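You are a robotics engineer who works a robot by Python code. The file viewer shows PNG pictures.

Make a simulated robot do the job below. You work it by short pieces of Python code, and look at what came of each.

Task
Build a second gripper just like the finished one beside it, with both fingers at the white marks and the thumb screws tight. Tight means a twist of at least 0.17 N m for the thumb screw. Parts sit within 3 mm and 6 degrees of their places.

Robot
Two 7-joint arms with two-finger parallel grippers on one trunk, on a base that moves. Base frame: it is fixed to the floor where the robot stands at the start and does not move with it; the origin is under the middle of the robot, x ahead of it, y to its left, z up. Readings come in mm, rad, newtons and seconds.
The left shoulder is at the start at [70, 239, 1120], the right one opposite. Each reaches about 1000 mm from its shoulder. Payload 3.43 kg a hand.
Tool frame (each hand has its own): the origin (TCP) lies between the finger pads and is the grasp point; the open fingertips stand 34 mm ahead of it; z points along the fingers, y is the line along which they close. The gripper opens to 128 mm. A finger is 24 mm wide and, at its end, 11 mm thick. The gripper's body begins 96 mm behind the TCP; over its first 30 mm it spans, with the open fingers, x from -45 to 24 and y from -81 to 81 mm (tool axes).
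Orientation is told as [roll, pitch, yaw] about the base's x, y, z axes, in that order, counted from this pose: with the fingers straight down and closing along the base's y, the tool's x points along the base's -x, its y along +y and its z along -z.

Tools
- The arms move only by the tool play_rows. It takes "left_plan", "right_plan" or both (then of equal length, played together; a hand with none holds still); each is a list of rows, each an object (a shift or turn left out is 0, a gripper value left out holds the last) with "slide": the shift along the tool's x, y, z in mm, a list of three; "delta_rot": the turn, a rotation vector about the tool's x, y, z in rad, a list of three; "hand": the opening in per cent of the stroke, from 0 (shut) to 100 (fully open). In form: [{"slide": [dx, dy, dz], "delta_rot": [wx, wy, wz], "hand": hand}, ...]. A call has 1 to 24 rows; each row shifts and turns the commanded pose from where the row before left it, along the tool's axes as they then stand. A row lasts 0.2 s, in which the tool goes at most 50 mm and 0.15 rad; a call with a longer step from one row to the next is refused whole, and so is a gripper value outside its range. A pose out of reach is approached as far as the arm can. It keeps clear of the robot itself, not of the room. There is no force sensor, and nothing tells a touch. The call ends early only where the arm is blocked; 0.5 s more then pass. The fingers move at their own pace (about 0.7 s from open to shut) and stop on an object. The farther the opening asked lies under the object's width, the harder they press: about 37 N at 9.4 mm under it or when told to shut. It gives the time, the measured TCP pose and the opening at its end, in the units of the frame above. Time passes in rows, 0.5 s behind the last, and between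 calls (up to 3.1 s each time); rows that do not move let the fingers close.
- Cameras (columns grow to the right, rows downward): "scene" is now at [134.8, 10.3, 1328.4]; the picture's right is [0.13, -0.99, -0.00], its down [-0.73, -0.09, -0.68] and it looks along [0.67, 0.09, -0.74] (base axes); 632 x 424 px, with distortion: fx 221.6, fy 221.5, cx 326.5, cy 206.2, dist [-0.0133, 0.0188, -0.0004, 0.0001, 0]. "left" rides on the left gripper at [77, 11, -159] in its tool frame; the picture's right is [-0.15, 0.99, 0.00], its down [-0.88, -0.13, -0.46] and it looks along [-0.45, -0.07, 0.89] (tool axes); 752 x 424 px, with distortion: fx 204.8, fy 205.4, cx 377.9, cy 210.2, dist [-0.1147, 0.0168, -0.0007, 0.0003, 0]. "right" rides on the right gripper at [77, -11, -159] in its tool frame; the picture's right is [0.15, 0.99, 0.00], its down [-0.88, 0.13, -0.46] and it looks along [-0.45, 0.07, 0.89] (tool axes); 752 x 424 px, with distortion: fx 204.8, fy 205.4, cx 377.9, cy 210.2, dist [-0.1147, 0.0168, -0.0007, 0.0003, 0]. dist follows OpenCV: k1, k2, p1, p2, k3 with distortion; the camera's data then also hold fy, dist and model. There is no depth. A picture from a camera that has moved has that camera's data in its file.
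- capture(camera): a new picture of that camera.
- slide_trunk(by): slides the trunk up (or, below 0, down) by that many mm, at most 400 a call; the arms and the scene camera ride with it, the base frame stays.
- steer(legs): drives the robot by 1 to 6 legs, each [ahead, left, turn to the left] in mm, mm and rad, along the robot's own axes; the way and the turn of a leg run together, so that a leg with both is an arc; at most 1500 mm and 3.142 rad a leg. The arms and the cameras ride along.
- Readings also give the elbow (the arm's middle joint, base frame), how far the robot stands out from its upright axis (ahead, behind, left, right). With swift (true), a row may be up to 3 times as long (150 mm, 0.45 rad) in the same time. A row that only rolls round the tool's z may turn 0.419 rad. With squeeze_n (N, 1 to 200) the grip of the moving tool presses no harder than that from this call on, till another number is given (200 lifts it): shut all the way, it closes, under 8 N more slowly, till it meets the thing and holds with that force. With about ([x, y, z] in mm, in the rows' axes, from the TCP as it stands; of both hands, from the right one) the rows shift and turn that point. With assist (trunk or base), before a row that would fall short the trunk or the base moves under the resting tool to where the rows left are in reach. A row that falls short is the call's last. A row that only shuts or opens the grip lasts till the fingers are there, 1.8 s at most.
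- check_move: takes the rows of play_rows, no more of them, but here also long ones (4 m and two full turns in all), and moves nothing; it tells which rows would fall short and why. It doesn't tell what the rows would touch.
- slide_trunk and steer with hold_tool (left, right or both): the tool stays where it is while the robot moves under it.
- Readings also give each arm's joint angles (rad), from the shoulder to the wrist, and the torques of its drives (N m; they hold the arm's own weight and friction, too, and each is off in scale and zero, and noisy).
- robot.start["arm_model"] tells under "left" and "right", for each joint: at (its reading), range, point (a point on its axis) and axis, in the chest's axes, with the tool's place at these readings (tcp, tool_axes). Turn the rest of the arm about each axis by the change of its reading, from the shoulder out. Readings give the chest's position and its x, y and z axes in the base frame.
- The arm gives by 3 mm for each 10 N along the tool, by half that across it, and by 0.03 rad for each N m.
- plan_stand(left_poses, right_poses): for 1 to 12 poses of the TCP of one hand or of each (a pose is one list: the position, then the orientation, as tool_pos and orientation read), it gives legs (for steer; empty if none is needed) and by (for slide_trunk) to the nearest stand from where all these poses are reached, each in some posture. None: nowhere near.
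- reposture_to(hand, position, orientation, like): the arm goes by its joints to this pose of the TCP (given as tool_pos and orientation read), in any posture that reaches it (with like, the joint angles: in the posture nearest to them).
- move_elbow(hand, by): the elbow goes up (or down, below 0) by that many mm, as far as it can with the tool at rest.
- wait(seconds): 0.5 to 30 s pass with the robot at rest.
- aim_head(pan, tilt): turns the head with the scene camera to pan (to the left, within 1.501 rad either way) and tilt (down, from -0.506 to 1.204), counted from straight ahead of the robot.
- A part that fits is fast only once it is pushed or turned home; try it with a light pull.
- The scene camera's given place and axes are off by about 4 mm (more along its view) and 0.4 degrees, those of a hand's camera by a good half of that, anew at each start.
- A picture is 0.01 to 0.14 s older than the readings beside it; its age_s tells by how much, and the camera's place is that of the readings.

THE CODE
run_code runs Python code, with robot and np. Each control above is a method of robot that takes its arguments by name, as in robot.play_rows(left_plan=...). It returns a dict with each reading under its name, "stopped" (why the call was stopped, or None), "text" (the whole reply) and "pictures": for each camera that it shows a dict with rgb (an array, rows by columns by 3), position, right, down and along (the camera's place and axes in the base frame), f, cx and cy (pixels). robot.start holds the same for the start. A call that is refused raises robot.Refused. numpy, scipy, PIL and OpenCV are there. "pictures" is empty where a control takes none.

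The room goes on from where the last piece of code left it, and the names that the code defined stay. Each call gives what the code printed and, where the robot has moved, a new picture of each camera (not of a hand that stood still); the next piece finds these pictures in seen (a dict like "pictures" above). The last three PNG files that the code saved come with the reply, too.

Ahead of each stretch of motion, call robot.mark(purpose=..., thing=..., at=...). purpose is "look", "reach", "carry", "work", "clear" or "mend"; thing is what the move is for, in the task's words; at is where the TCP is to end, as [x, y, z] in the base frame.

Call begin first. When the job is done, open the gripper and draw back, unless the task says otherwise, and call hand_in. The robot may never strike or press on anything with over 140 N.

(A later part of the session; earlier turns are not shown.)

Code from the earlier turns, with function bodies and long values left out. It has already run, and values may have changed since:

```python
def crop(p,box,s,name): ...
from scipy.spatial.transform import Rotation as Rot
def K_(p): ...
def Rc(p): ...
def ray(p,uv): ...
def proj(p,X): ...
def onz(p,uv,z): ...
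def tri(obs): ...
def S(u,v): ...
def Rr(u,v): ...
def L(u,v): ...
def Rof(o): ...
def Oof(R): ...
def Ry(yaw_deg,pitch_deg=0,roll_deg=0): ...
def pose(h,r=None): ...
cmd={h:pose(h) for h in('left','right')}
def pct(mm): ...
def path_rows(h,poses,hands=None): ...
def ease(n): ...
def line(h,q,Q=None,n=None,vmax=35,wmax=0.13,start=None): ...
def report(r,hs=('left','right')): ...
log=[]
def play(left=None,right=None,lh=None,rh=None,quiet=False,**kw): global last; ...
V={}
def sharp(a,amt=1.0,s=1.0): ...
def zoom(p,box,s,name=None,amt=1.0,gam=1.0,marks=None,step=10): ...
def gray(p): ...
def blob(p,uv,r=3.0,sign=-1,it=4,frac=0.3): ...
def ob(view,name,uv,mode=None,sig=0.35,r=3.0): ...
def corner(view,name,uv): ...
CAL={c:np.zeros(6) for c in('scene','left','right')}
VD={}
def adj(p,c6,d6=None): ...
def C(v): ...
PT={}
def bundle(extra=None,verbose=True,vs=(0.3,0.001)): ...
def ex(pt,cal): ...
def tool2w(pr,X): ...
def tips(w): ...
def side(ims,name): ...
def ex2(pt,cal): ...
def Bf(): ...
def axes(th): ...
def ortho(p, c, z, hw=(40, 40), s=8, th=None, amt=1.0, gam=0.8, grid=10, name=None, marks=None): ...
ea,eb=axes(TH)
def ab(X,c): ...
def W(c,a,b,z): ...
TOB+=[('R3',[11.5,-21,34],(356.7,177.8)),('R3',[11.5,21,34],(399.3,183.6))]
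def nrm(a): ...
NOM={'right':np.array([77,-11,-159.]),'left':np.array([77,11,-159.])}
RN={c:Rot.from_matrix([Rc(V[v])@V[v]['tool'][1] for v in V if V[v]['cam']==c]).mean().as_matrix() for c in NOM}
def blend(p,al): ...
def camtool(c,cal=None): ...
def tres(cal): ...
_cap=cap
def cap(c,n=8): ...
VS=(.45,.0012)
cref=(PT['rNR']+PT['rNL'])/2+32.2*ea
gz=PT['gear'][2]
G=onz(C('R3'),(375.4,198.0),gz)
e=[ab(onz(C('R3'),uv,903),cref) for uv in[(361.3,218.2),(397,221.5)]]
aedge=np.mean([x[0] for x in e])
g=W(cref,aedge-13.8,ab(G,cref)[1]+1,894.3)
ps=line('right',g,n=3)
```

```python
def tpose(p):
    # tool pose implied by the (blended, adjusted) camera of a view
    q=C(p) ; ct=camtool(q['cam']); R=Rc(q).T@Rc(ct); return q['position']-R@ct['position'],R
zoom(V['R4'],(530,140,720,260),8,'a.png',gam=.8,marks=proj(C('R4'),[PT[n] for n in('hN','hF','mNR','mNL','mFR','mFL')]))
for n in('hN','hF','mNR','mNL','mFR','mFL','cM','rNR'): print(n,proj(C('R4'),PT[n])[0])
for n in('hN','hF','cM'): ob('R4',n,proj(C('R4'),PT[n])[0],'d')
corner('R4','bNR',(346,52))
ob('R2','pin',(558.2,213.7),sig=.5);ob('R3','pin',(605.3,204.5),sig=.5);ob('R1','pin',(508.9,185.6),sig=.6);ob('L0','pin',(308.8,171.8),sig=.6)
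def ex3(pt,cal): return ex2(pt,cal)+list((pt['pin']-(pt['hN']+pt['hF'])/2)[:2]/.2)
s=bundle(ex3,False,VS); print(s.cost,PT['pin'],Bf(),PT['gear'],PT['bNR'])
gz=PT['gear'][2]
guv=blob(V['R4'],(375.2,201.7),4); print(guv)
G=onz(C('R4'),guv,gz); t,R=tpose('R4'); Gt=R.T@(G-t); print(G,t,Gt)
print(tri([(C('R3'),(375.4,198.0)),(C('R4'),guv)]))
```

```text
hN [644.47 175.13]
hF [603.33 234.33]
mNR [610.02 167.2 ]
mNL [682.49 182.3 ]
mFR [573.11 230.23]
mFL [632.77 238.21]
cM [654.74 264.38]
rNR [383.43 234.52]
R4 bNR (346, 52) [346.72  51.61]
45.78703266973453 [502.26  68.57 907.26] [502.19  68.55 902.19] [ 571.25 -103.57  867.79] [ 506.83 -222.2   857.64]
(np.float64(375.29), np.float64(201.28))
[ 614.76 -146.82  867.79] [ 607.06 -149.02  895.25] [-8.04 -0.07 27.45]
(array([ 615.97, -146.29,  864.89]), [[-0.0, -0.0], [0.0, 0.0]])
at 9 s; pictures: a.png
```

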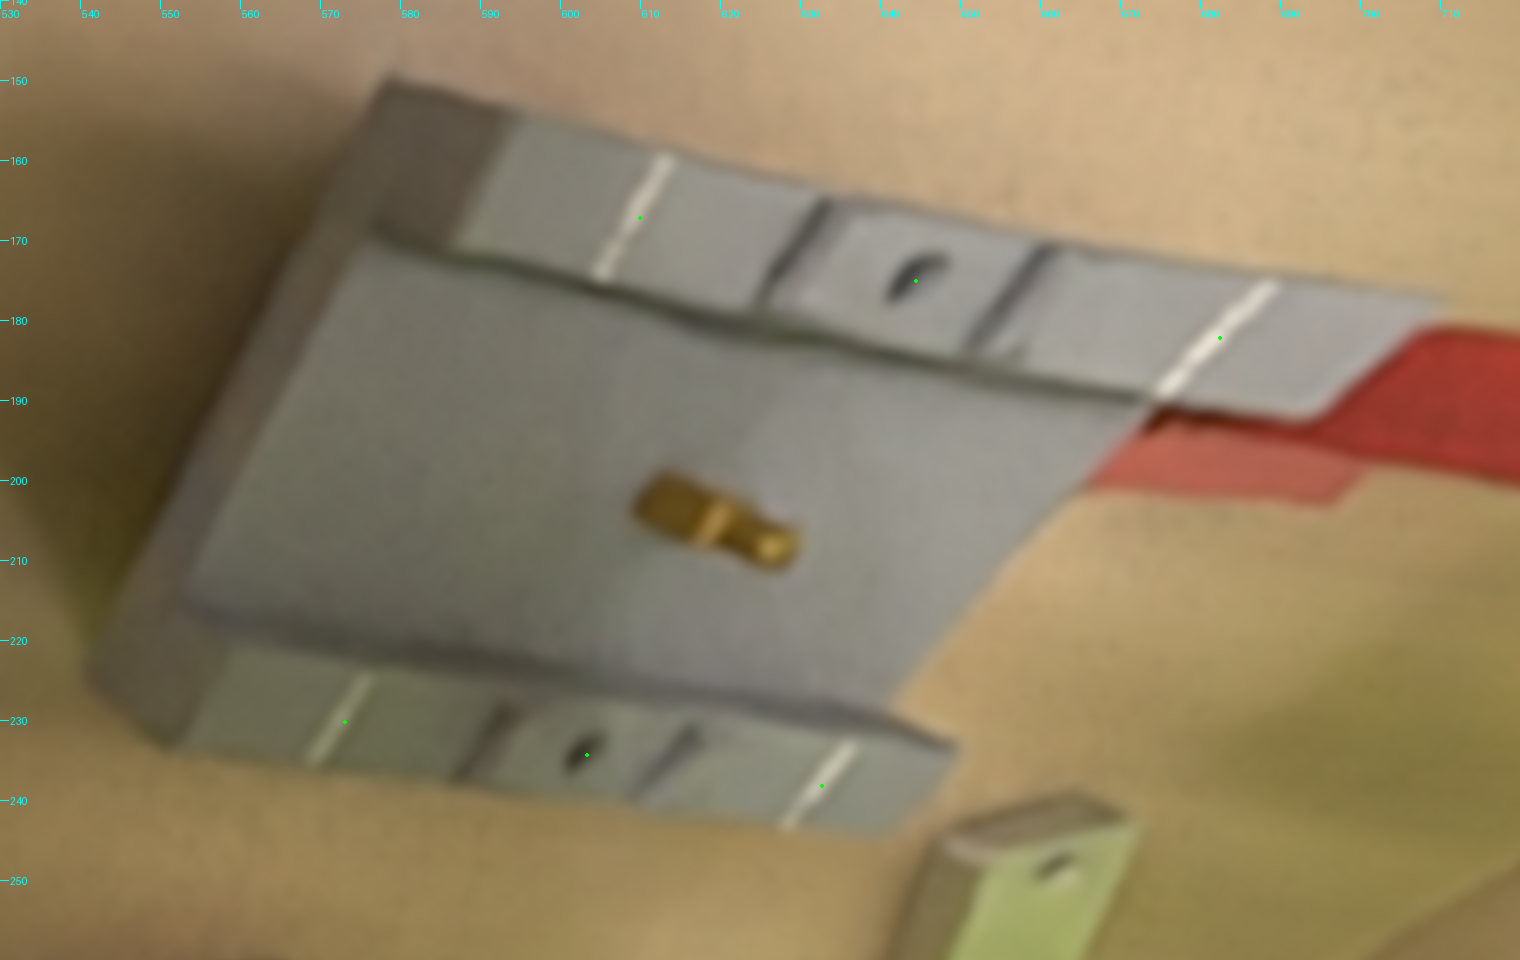

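```python
from scipy.interpolate import BSpline
def curve(h,pts,Q=None,n=None,vmax=38,wmax=.13,rot=(0,1),start=None,sm=None):
    p,R=start or cmd[h]; Q=R if Q is None else Q; cp=np.array([p]+[np.array(x,float) for x in pts]); k=min(2,len(cp)-1)
    kn=np.r_[[0]*k,np.linspace(0,1,len(cp)-k+1),[1]*k]; X=BSpline(kn,cp,k)(np.linspace(0,1,600))
    sl=np.r_[0,np.cumsum(np.linalg.norm(np.diff(X,axis=0),axis=1))]
    rv=Rot.from_matrix(R.T@Q).as_rotvec()
    if n is None: n=int(np.ceil(1.5*max(sl[-1]/vmax,np.linalg.norm(rv)/wmax/(rot[1]-rot[0]))))
    t=np.arange(1,n+1)/n; e=0.12*t+0.88*(0.5-0.5*np.cos(np.pi*t))
    out=[]
    for s_,t_ in zip(e,t):
        f=np.clip((t_-rot[0])/(rot[1]-rot[0]),0,1); f=.5*f+.5*(.5-.5*np.cos(np.pi*f))
        out.append((np.array([np.interp(s_*sl[-1],sl,X[:,i]) for i in range(3)]),R@Rot.from_rotvec(rv*f).as_matrix()))
    return out
def chk(**k): print(robot.check_move(**{h+'_plan':path_rows(h,ps) for h,ps in k.items()})['text'])
for n,uv in(('mNR',(609.4,167.1)),('mNL',(682,182.3)),('mFR',(572.4,229.8)),('mFL',(632.2,238.2)),('pin',(626.6,208.2))): ob('R4',n,uv)
s=bundle(ex3,False,VS); c0=Bf(); print(s.cost,c0)
Q=Ry(16.7); tgt=np.array([c0[0],c0[1],915+10.])-Q@Gt; print(tgt)
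p0=cmd['right'][0]
rp=curve('right',[p0-14*ea+[0,0,5],p0-24*ea+[0,0,70],tgt+[0,0,22]-40*eb,tgt],Q,n=15)
lp=curve('left',[[445,275,965]],Ry(19),n=7); lp+= [lp[-1]]*8
for q,_ in rp: print(ab(q,cref),end='')
chk(left=lp,right=rp)
robot.mark(purpose='carry',thing='gear',at=tgt.tolist())
play(left=lp,right=rp,lh=pct(36))
V['R5']=cap('right',12); V['L5']=cap('left',12)
zoom(V['R5'],(290,130,470,260),8,'a.png',gam=.7)
zoom(V['L5'],(150,160,330,290),8,'b.png',gam=.7)
```

```text
47.57190247309734 [502.16  68.53 902.15]
[494.44  66.29 952.45]
[-58.08 -52.2  896.87][-64.82 -52.2  905.38][-70.29 -52.2  920.6 ][-74.1  -50.05 940.78][-78.43 -31.48 955.82][-82.47  -5.32 963.56][-86.25  23.55 967.69][-89.79  53.29 969.69][-93.04  82.51 970.33][-95.82 109.99 969.53][-97.98 134.52 967.19][-99.45 155.01 963.47][-100.24  170.56  958.98][-100.52  180.67  954.85][-100.55  185.38  952.45]every row is in reach
t 12.1 stopped None
left [444.2 273.7 964. ] rpy [ 0.4   0.   18.96] w 35.5 | err [-0.8 -1.3 -1. ] [ 0.38  0.13 -0.04]
   q [ 1.75  1.01 -1.53  2.3   1.77 -1.66  1.63] tq [20.94 -3.24  7.74 -0.11  0.12 -0.01  0.18]
right [492.7  66.1 951.8] rpy [ 0.06  0.17 16.56] w 26.2 | err [-1.74 -0.19 -0.65] [ 0.01  0.18 -0.14]
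   q [ 1.75  0.15 -1.59  1.83 -1.4   1.53 -1.76] tq [24.1   0.38 10.13 -1.57  0.05  0.07  0.28]
at 12 s; pictures: scene, right, left, a.png, b.png
```

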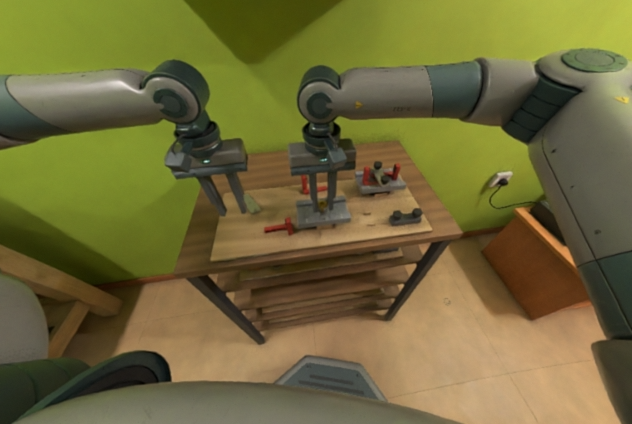

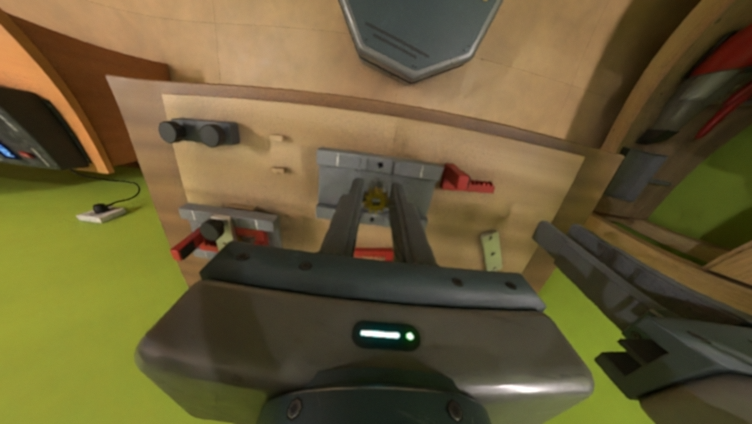

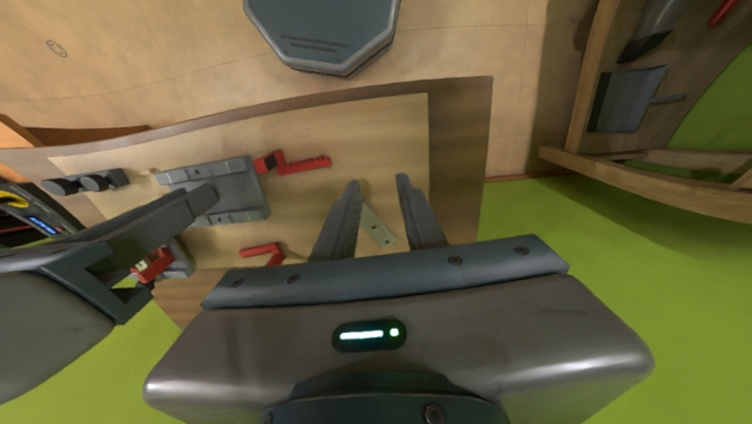

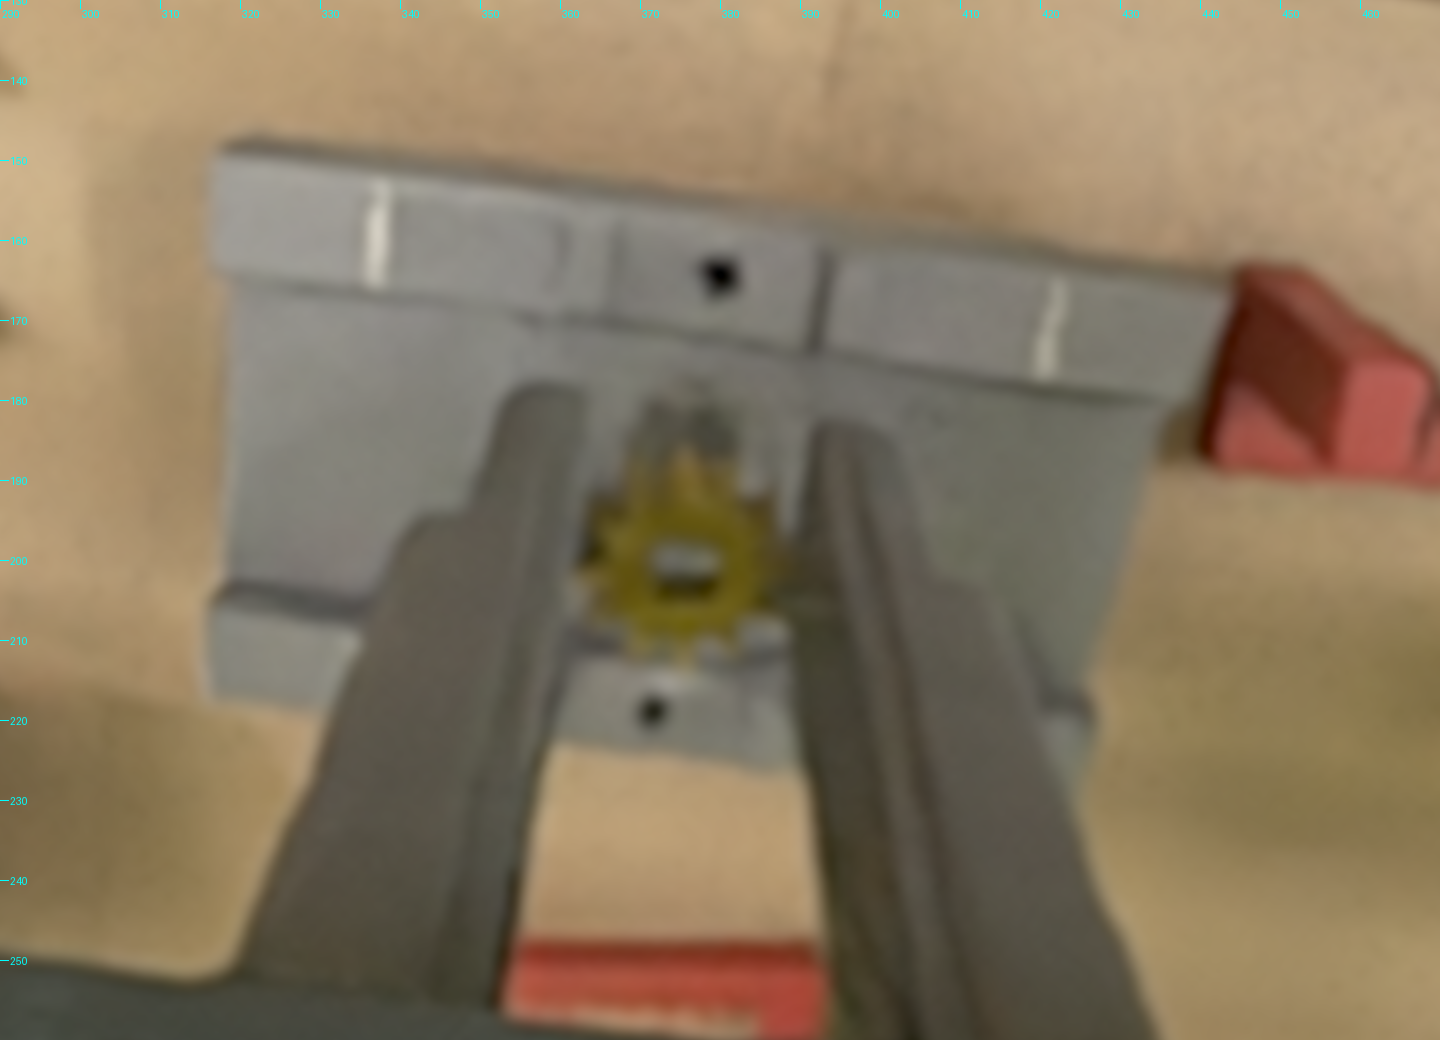

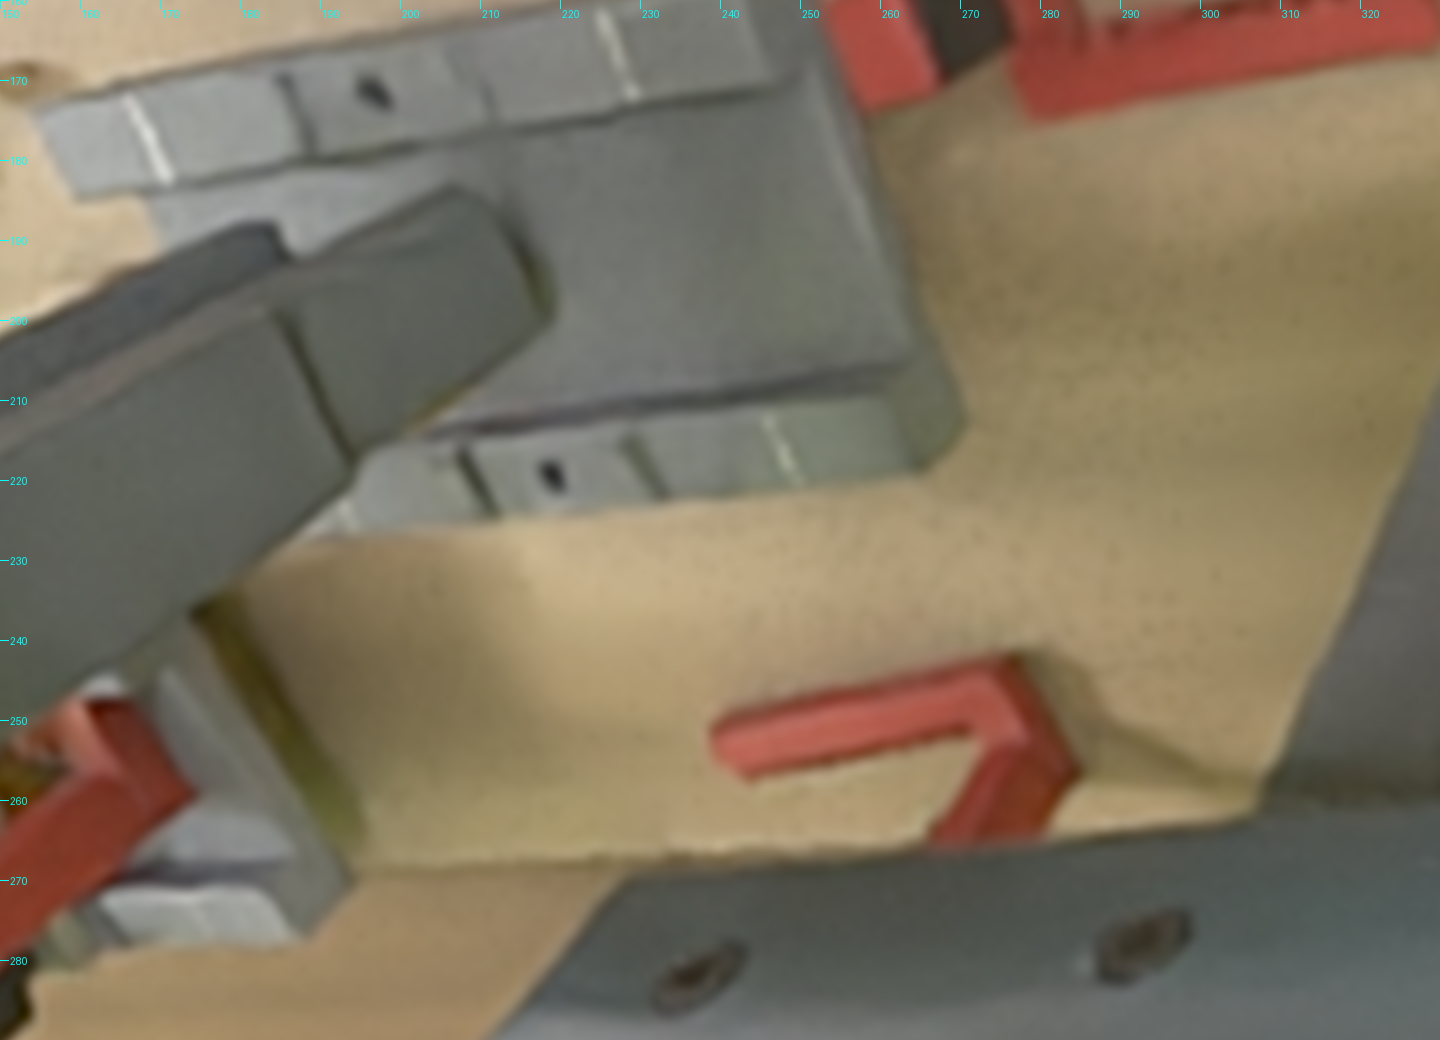

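```python
for n,uv,m in(('hN',(379.9,164.3),'d'),('hF',(371.6,218.8),'d'),('mNR',(337.2,159.3),None),('mNL',(421.4,171.3),None)): ob('R5',n,uv,m,sig=.25)
for n in('cN','cM'): ob('R5',n,proj(C('R5'),PT[n])[0],'d',r=2.5)
corner('R5','bNR',(161,93.5)); corner('R5','bNL',(583,156.5))
for n,uv,m in(('hN',(196.7,171.6),'d'),('hF',(219.1,219.4),'d'),('mNR',(168.6,177.3),None),('mNL',(227.3,166.8),None),('mFL',(247.9,216.2),None)): ob('L5',n,uv,m)
for n in('cM','cF'): ob('L5',n,proj(C('L5'),PT[n])[0],'d',r=2.5)
corner('L5','bNL',(427,92.5)); corner('L5','bNR',(49,156.5))
def ex3(pt,cal):
    zh=(pt['hN'][2]+pt['hF'][2])/2-np.mean([pt[n][2] for n in('mNR','mNL','mFR','mFL')])
    return ex2(pt,cal)+list((pt['pin']-(pt['hN']+pt['hF'])/2)[:2]/.2)+[(pt['hN'][2]-pt['hF'][2])/.2,(zh+.5)/.4]
s=bundle(ex3,True,VS); c0=Bf(); gz=PT['gear'][2]
t,R=tpose('R4'); Gt=R.T@(onz(C('R4'),guv,gz)-t); print('Gt',Gt)
t,R=tpose('R5'); print('tcp',t,'cmd',cmd['right'][0],'read',pose('right')[0]); Gw=t+R@(Gt+[0,0,10]); print('gear bottom',Gw,ab(Gw,c0))
ortho(C('R5'),t+R@Gt,(t+R@Gt)[2],(20,20),16,name='a.png',grid=5,marks=[(13.3*np.cos(x),13.3*np.sin(x)) for x in np.arange(16)*np.pi/8])
side([zoom(V['L5'],(245,140,340,185),14,gam=.8)],'b.png'); zoom(V['R5'],(435,155,505,200),18,'c.png',gam=.8)
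```

```text
R5 bNR (161, 93.5) [161.22  93.79]
R5 bNL (583, 156.5) [584.31 156.61]
L5 bNL (427, 92.5) [426.75  92.21]
L5 bNR (49, 156.5) [ 46.48 157.4 ]
cost 50.89227065491146 207
scene [ 2.32  5.93 -3.25  5.75  1.33  2.93]
left [ 0.27  2.45  5.03  4.1  -1.82 -4.14]
right [ 1.03  0.2   0.26  0.76  1.04 -1.56]
bFL [567.26 381.34 857.61] [1.34 1.95 1.03] R0(0.3,0.2) R1(-0.8,-0.6) S1(-0.5,0.0)
bNL [345.4  313.68 857.53] [0.64 0.81 1.  ] L0(0.2,-0.1) L1(-0.2,-0.1) L5(0.0,-0.2) R0(0.0,0.5) R1(0.2,0.2) R5(-0.1,-0.0) S1(0.1,-0.1)
bNR [ 506.82 -222.24  857.52] [0.47 0.54 0.97] L0(0.1,0.2) L1(-0.0,-0.2) L5(0.1,-0.1) R0(-0.0,0.0) R1(0.0,0.1) R2(-0.4,0.1) R3(0.6,0.1) R4(-0.1,-0.2) R5(-0.3,-0.2) S1(-0.2,-0.2)
cF [552.41 308.04 865.74] [0.74 0.67 0.88] L0(-0.2,0.1) L1(-0.1,-0.1) L5(0.2,0.0) R1(0.0,0.0)
cM [530.14 283.67 865.75] [0.55 0.58 0.81] L0(0.1,-0.2) L1(-0.2,0.1) L5(0.1,0.2) R0(-0.0,-0.2) R1(0.1,0.1) R2(0.1,-0.1) R3(-0.1,0.1) R4(-0.0,-0.1) R5(0.0,-0.0)
cN [507.5  259.98 865.68] [0.55 0.61 0.85] L0(-0.2,-0.1) L1(-0.0,0.1) R1(-0.0,0.1) R2(0.0,-0.2) R5(0.1,0.1)
gear [ 571.28 -103.64  867.73] [0.59 0.49 1.1 ] L0(-0.1,0.1) L1(0.0,-0.0) R0(0.2,0.2) R1(-0.1,-0.0) S1(0.1,0.2)
hF [533.48  77.72 902.13] [0.38 0.36 0.65] L0(0.1,-0.0) L5(-0.1,-0.1) R0(-0.1,-0.2) R1(-0.2,-0.1) R2(0.1,0.2) R3(-0.1,0.1) R4(0.2,0.0) R5(-0.0,0.1)
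hN [470.95  59.26 902.14] [0.36 0.33 0.65] L0(0.2,-0.3) L1(-0.2,-0.3) L5(0.0,0.1) R0(-0.2,-0.1) R1(-0.0,0.0) R2(0.3,-0.3) R3(-0.2,0.2) R4(0.0,0.2) R5(-0.1,0.1) S1(0.1,0.1)
mFL [520.5  120.05 902.74] [0.41 0.39 0.66] L0(-0.0,0.5) L1(0.1,0.0) L5(-0.2,-0.1) R0(0.2,-0.5) R1(0.0,0.1) R2(-0.4,0.5) R3(0.4,-0.1) R4(0.0,-0.2)
mFR [545.66  35.55 902.86] [0.39 0.45 0.67] R0(0.4,0.2) R1(-0.0,0.0) R2(-0.1,-0.2) R3(-0.2,-0.2) R4(0.1,0.1) S1(-0.2,-0.2)
mNL [458.64 101.53 902.86] [0.37 0.35 0.65] L0(-0.3,-0.9) L1(0.3,0.3) L5(-0.0,-0.1) R0(-0.1,0.3) R1(0.2,-0.1) R2(0.1,0.5) R3(0.1,-0.5) R4(-0.2,-0.1) R5(-0.1,-0.1) S1(-0.0,-0.2)
mNR [483.86  17.14 902.91] [0.35 0.32 0.65] L0(0.1,1.3) L1(0.1,-0.1) L5(-0.0,-0.1) R0(-0.0,0.7) R1(0.0,-0.1) R2(-0.2,-0.0) R3(0.1,0.2) R4(-0.0,-0.1) R5(0.1,0.0) S1(0.5,1.1)
pin [502.24  68.5  906.91] [0.38 0.37 0.69] L0(-0.2,0.6) R1(0.7,-0.2) R2(-0.3,-0.7) R3(-0.1,-0.3) R4(0.1,0.3)
rNL [600.47 -49.79 903.9 ] [0.8  1.05 1.72] R1(-0.0,0.0) R3(0.0,-0.0)
rNR [ 626.17 -133.64  902.82] [0.56 0.43 0.68] R0(-0.2,-0.2) R1(-0.1,-0.3) R3(0.1,0.3) S1(-0.2,-0.3)
Gt [-8.1  -0.07 27.5 ]
tcp [493.57  65.89 952.21] cmd [494.44  66.29 952.45] read [492.7  66.1 951.8]
gear bottom [501.29  68.11 914.7 ] [ -1.   -0.1 914.7]
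at 12 s; pictures: a.png, b.png, c.png
```

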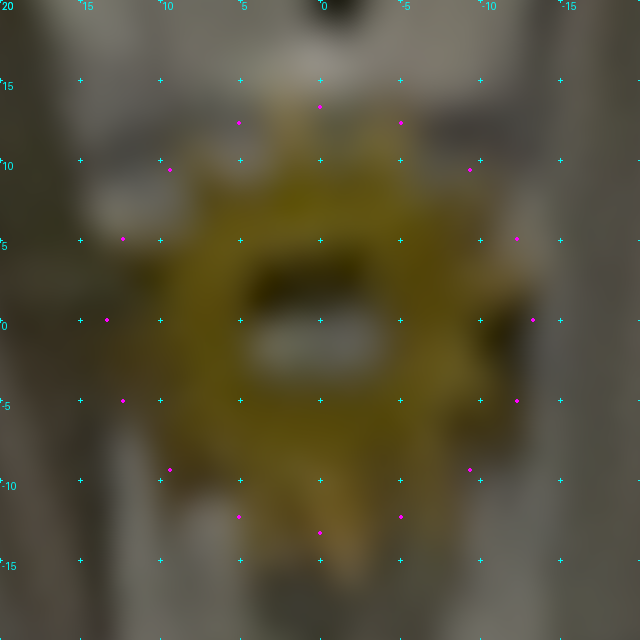

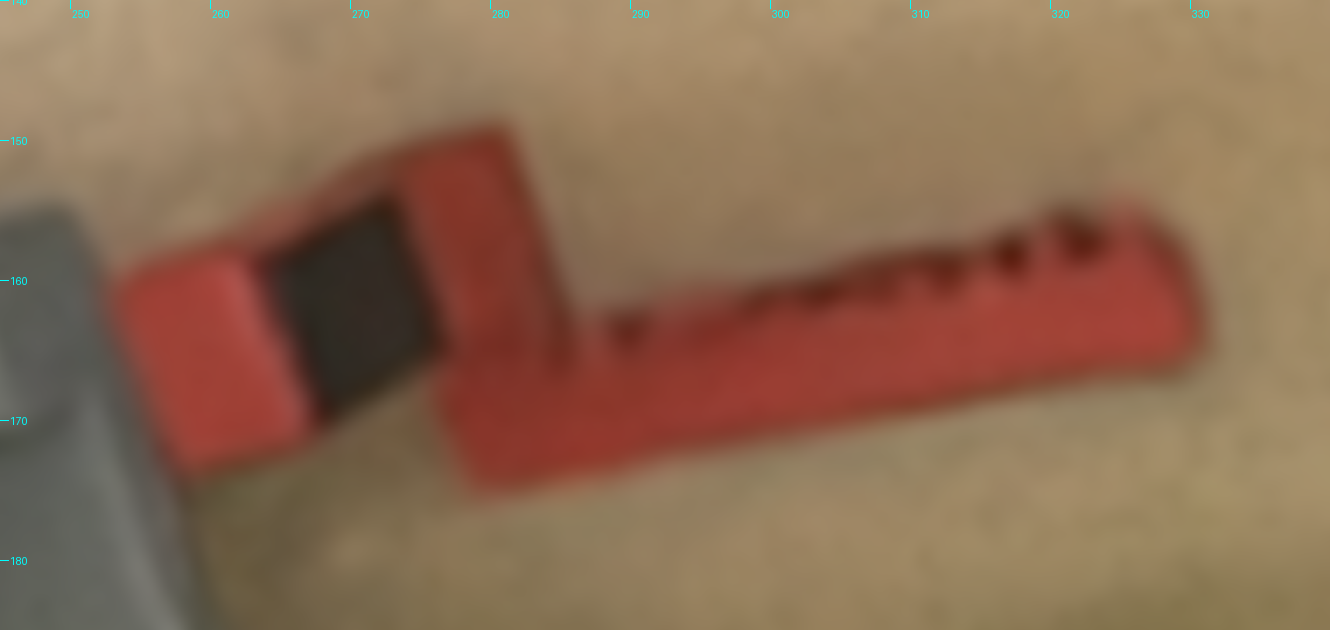

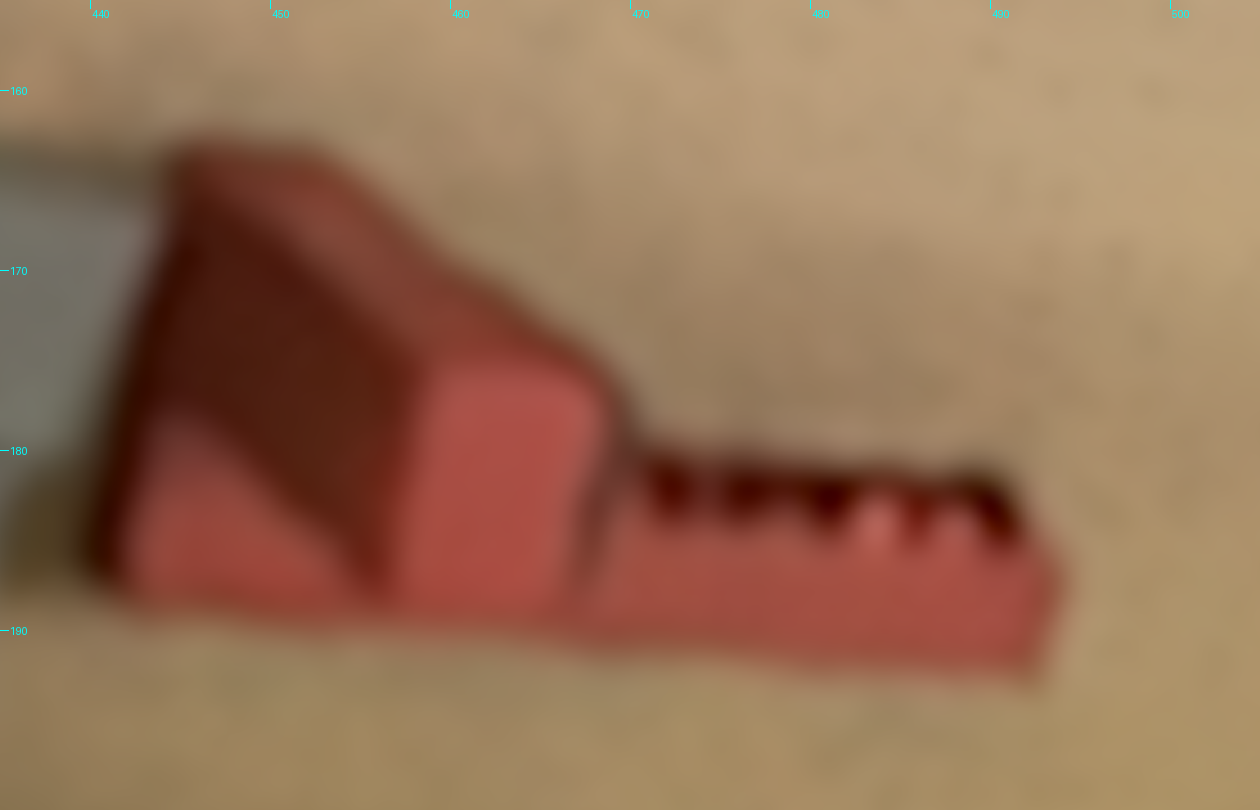

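```python
def onplane(p,uv,X0,n):
    o,d=ray(p,uv); return o+d*((np.array(X0)-o)@n)/(d@n)
zr=np.mean([PT[n][2] for n in('mNR','mNL','mFR','mFL')]); print(zr)
p=C('R4')
e=[ab(onz(p,uv,zr),c0) for uv in[(595.5,154.5),(586.8,171.3),(558.5,220.5),(551,233.5),(711,177.3),(694.5,192.3),(650,233.3),(641,244.5)]]; print(np.array(e))
bR=np.mean([x[1] for x in e[:4]]); bL=np.mean([x[1] for x in e[4:]])
for uv in[(576.3,170),(553,214.5),(578.5,149.5),(540.5,223.5)]: print(ab(onplane(p,uv,c0+bR*eb,eb),c0))
for uv in[(673,192),(641,227.5)]: print(ab(onplane(p,uv,c0+bL*eb,eb),c0))
p=C('L5'); print([ab(onplane(p,uv,c0+bL*eb,eb),c0) for uv in[(250.5,168),(262.5,205)]])
ortho(C('R5'),c0,zr,(50,75),10,name='a.png')
```

```text
902.8429959473464
[[-39.18 -65.26 902.84]
 [-24.44 -65.33 902.84]
 [ 24.45 -67.17 902.84]
 [ 39.05 -67.19 902.84]
 [-39.6   64.42 902.84]
 [-25.03  66.   902.84]
 [ 23.82  62.67 902.84]
 [ 38.87  64.   902.84]]
[-22.54 -66.24 893.48]
[ 23.   -66.24 893.32]
[-39.61 -66.24 886.  ]
[ 38.1  -66.24 885.15]
[-21.34  64.27 892.92]
[ 22.61  64.27 892.43]
[array([-24.3 ,  64.27, 890.97]), array([ 23.11,  64.27, 894.34])]
at 12 s; pictures: a.png
```

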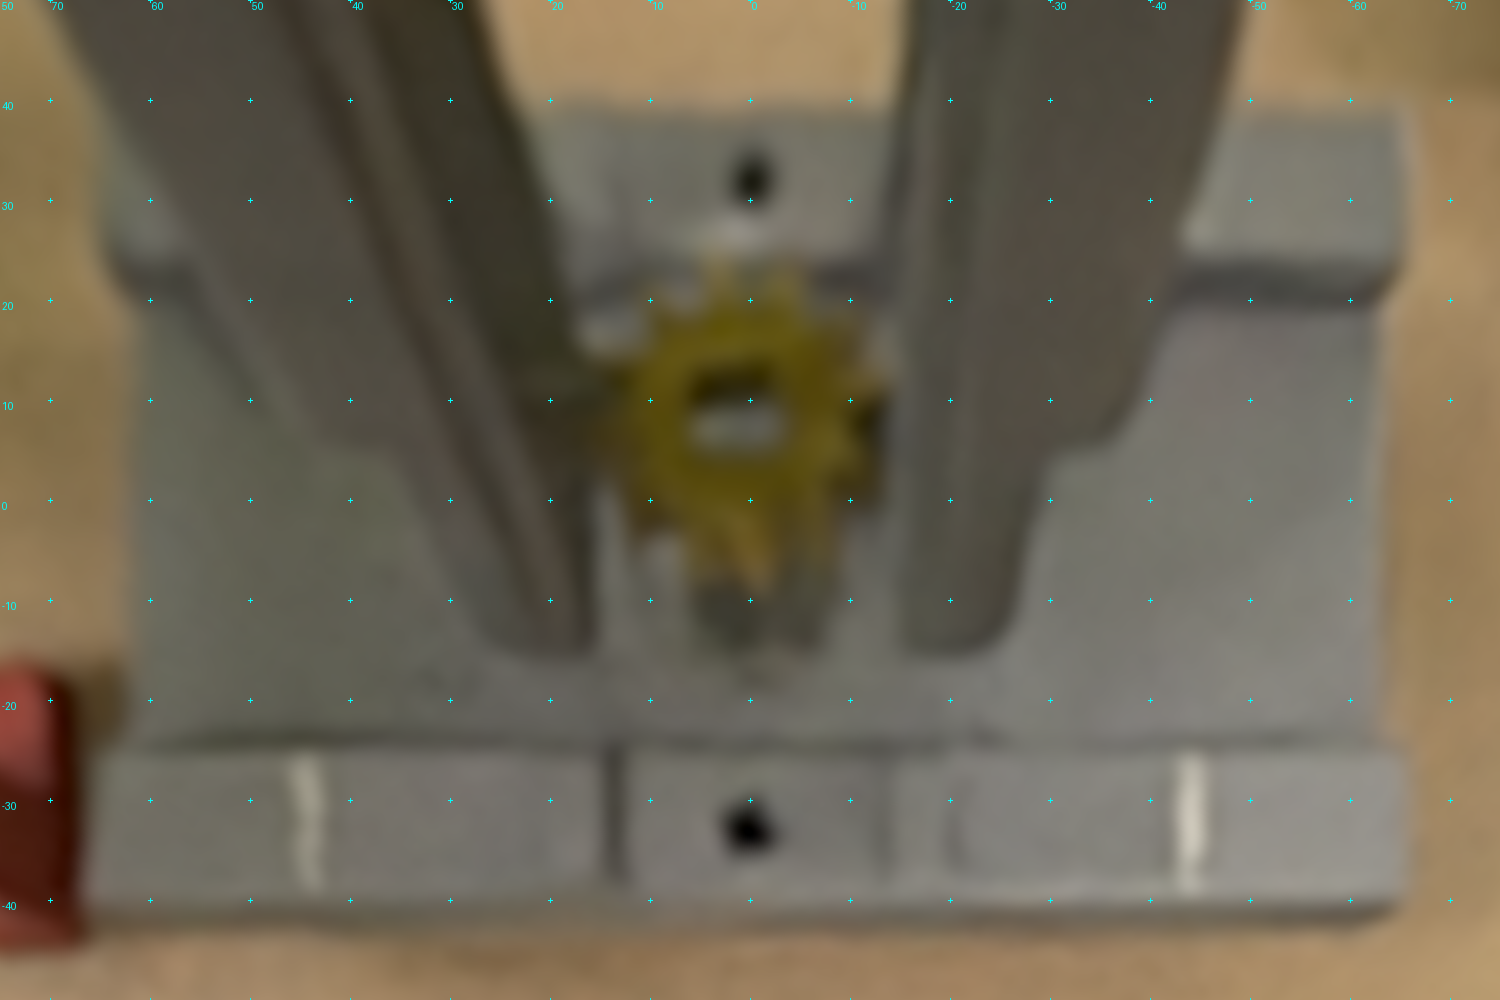

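```python
zf=893.
p0=cmd['right'][0]; g=p0+1.3*ea+0.3*eb; g1=g.copy(); g1[2]=930.2
robot.mark(purpose='carry',thing='gear onto the pin',at=g1.tolist())
ps=[(np.array([g[0],g[1],z]),cmd['right'][1]) for z in(950.5,947,943,939,935,932,930.2)]
play(right=ps)
V['R6']=cap('right',12)
zoom(V['R6'],(300,145,460,260),9,'a.png',gam=.7)
```

```text
t 13.8 stopped None
right [496.1  66.7 938. ] rpy [-0.29 -0.11 16.33] w 26.2 | err [ 0.5  -0.25  7.8 ] [-0.24 -0.19 -0.37]
   q [ 1.73  0.15 -1.61  1.83 -1.43  1.52 -1.75] tq [20.41 -2.46  6.18 -1.33  0.1  -0.61  0.25]
at 14 s; pictures: scene, right, a.png
```

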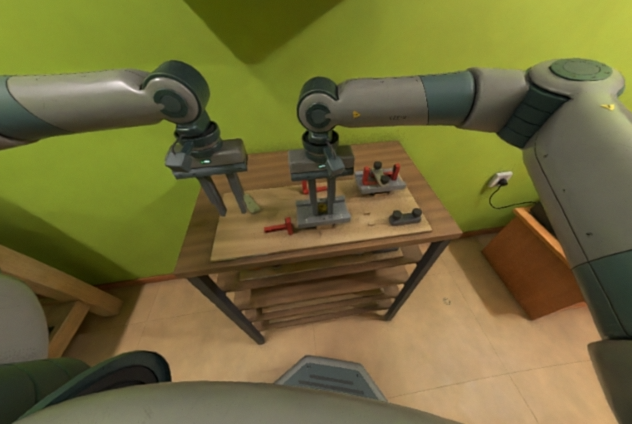

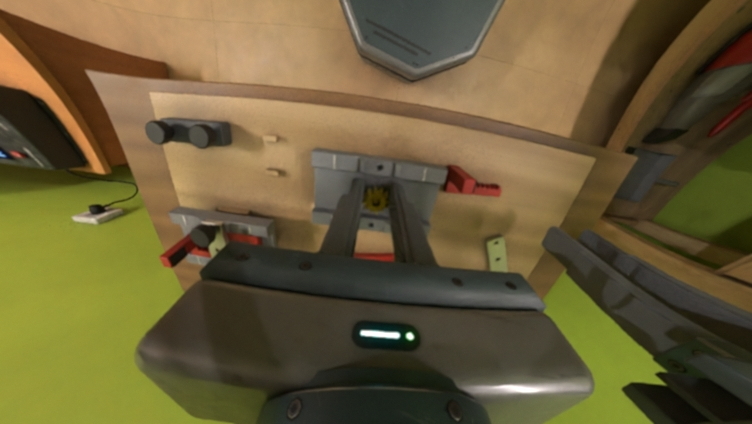

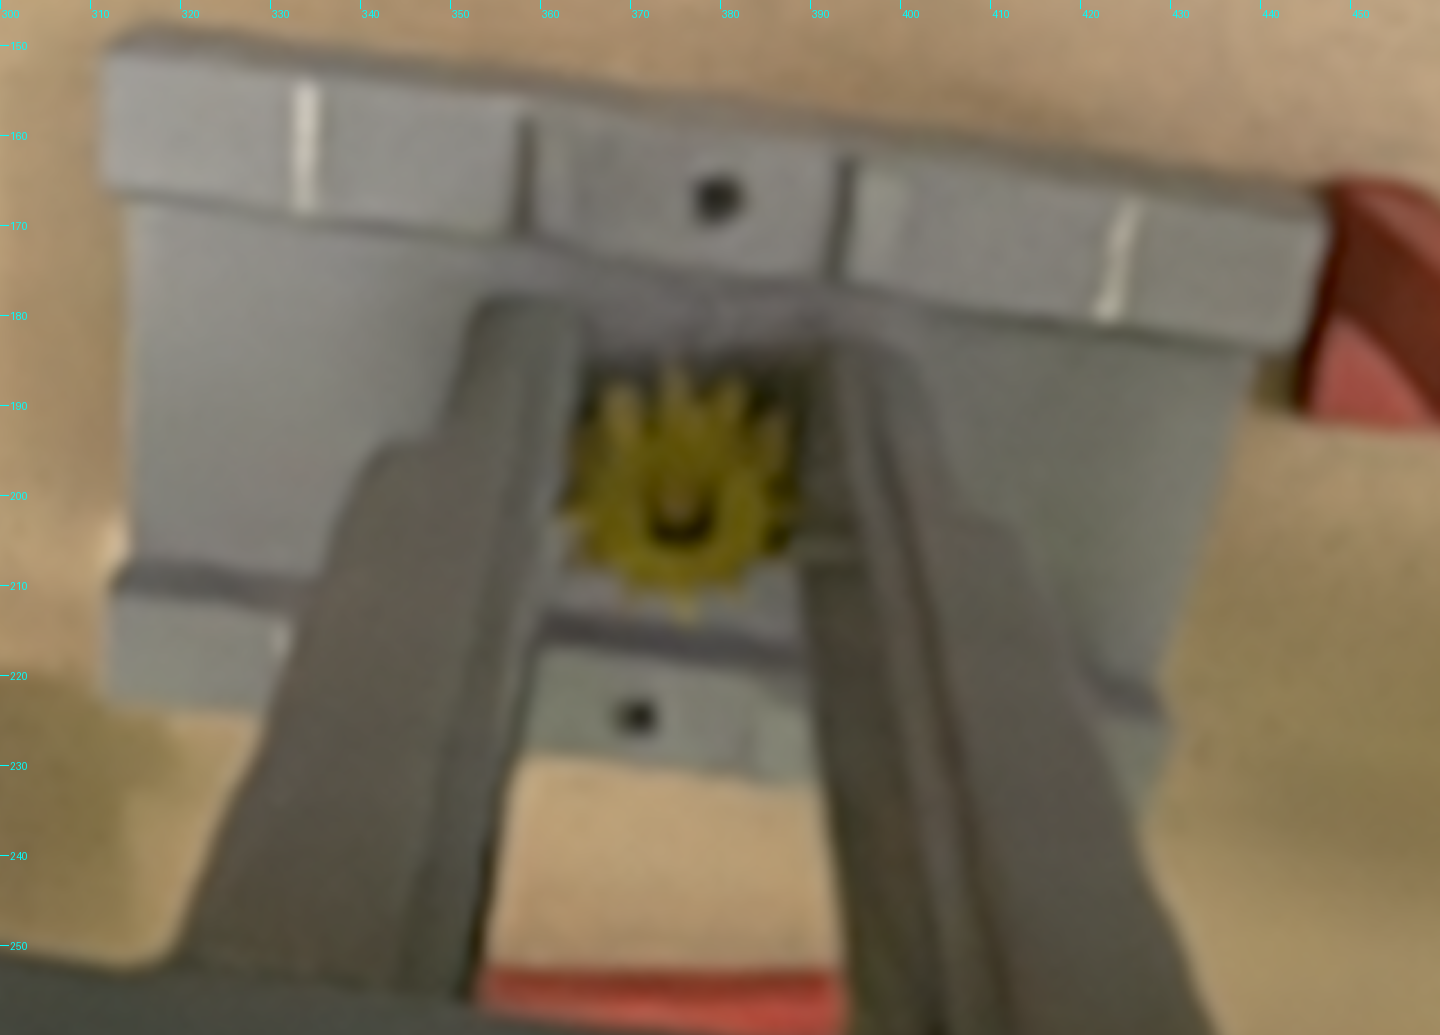

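```python
for n,uv,m in(('hN',(379.6,167),'d'),('hF',(370.7,224.6),'d'),('mNR',(333.9,161.5),None),('mNL',(424.4,174),None)): ob('R6',n,uv,m,sig=.25)
for n in('cN','cM'): ob('R6',n,proj(C('R6'),PT[n])[0],'d',r=2.5)
corner('R6','bNR',proj(C('R6'),PT['bNR'])[0]); corner('R6','bNL',proj(C('R6'),PT['bNL'])[0])
s=bundle(ex3,False,VS); c0=Bf(); print(s.cost,c0,VD['R6'])
t,R=tpose('R6'); print('tcp',t,np.degrees(Oof(R))); Gw=t+R@(Gt+[0,0,10]); print('gear bottom',Gw,ab(Gw,c0))
zt=(t+R@Gt)[2]
mk=[(13.7*np.cos(x),13.7*np.sin(x)) for x in np.arange(24)*np.pi/12]+[(0,0)]
ortho(C('R6'),c0,zt,(20,20),22,name='a.png',grid=5,marks=mk,gam=.6)
side([zoom(V[v],(358,180,394,218),13,gam=.6) for v in('R4','R5','R6')],'b.png')
```

```text
R6 bNR [149.15  91.23] [148.98  91.74]
R6 bNL [595.75 157.22] [595.51 158.06]
53.1465715039809 [502.34  68.45 902.25] [ 0.11 -0.54 -0.1  -0.   -0.    0.  ]
tcp [494.98  67.02 936.89] [-0.28 -0.07 16.4 ]
gear bottom [502.86  69.08 899.4 ] [  0.68   0.46 899.4 ]
at 14 s; pictures: a.png, b.png
```

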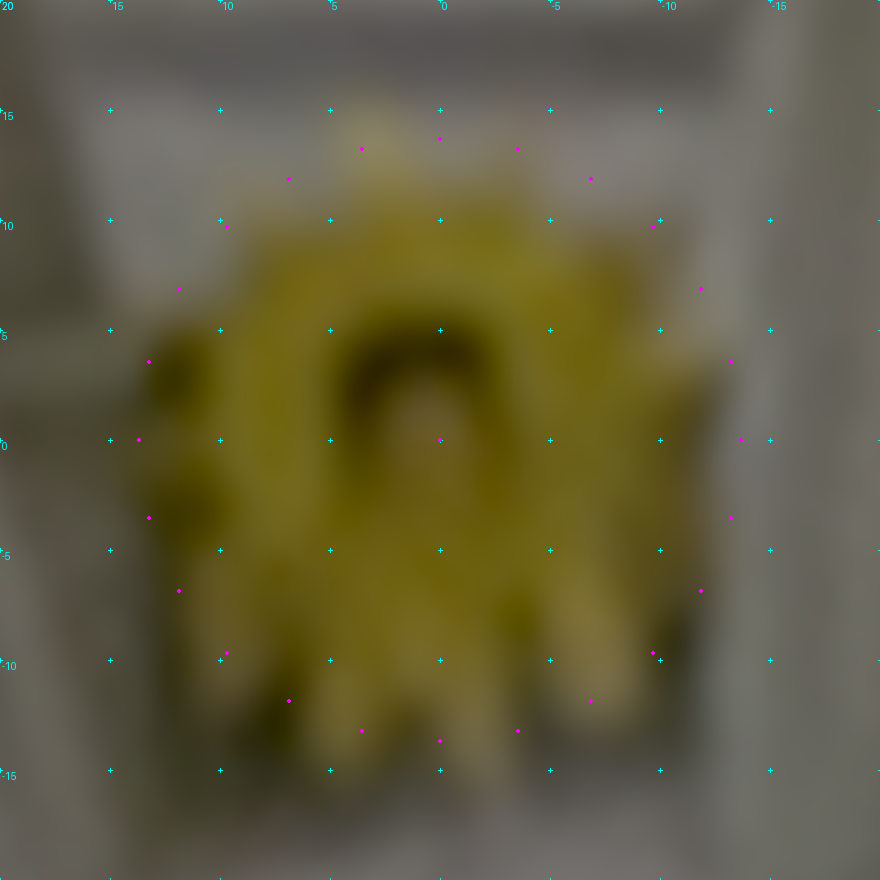

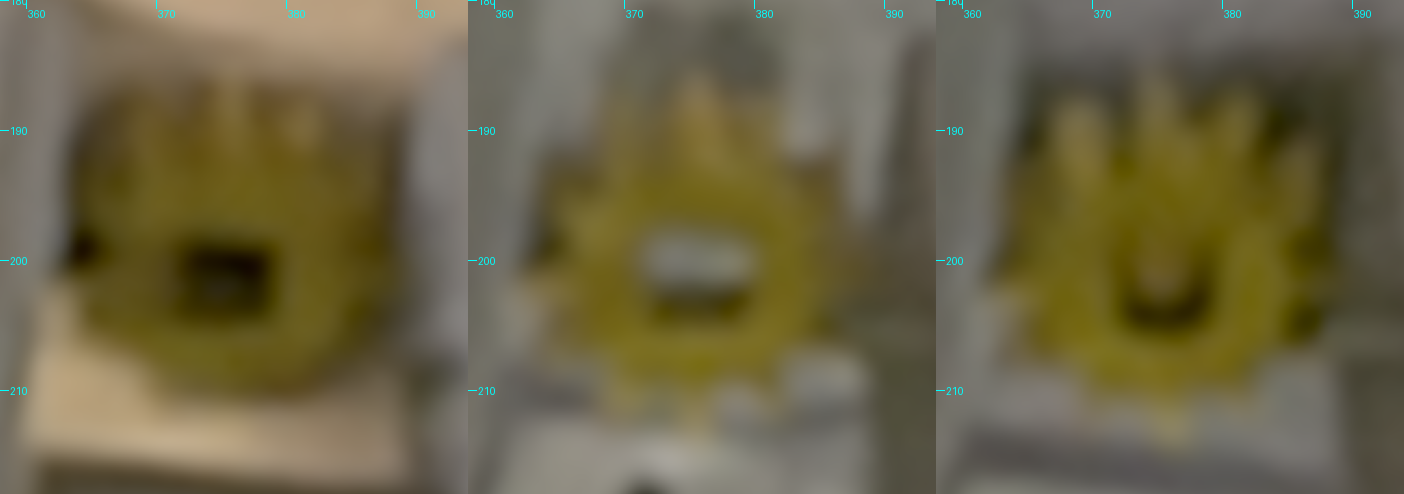

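```python
p0,Q=cmd['right']
def rel(p0,Q,L): return [(np.r_[(p0+a*ea+b*eb)[:2],z],Q) for a,b,z in L]
robot.mark(purpose='mend',thing='gear onto the pin',at=(p0-1.2*ea).tolist())
play(right=rel(p0,Q,[(-.6,-.1,935.5),(-1.3,-.3,935.8),(-1.7,-.4,935.3),(-1.5,-.4,933.5),(-1.2,-.3,931.5),(-1.0,-.3,930.4)]))
V['R7']=cap('right',12)
zoom(V['R7'],(300,145,460,260),9,'a.png',gam=.7)
```

```text
t 15.0 stopped None
right [493.3  68.1 936.3] rpy [ 0.   -0.17 16.5 ] w 26.1 | err [-1.43  1.72  5.9 ] [ 0.05 -0.16 -0.2 ]
   q [ 1.73  0.15 -1.61  1.84 -1.43  1.52 -1.75] tq [19.27 -0.9   6.77 -1.23  0.36 -0.24  0.19]
at 15 s; pictures: scene, a.png
```

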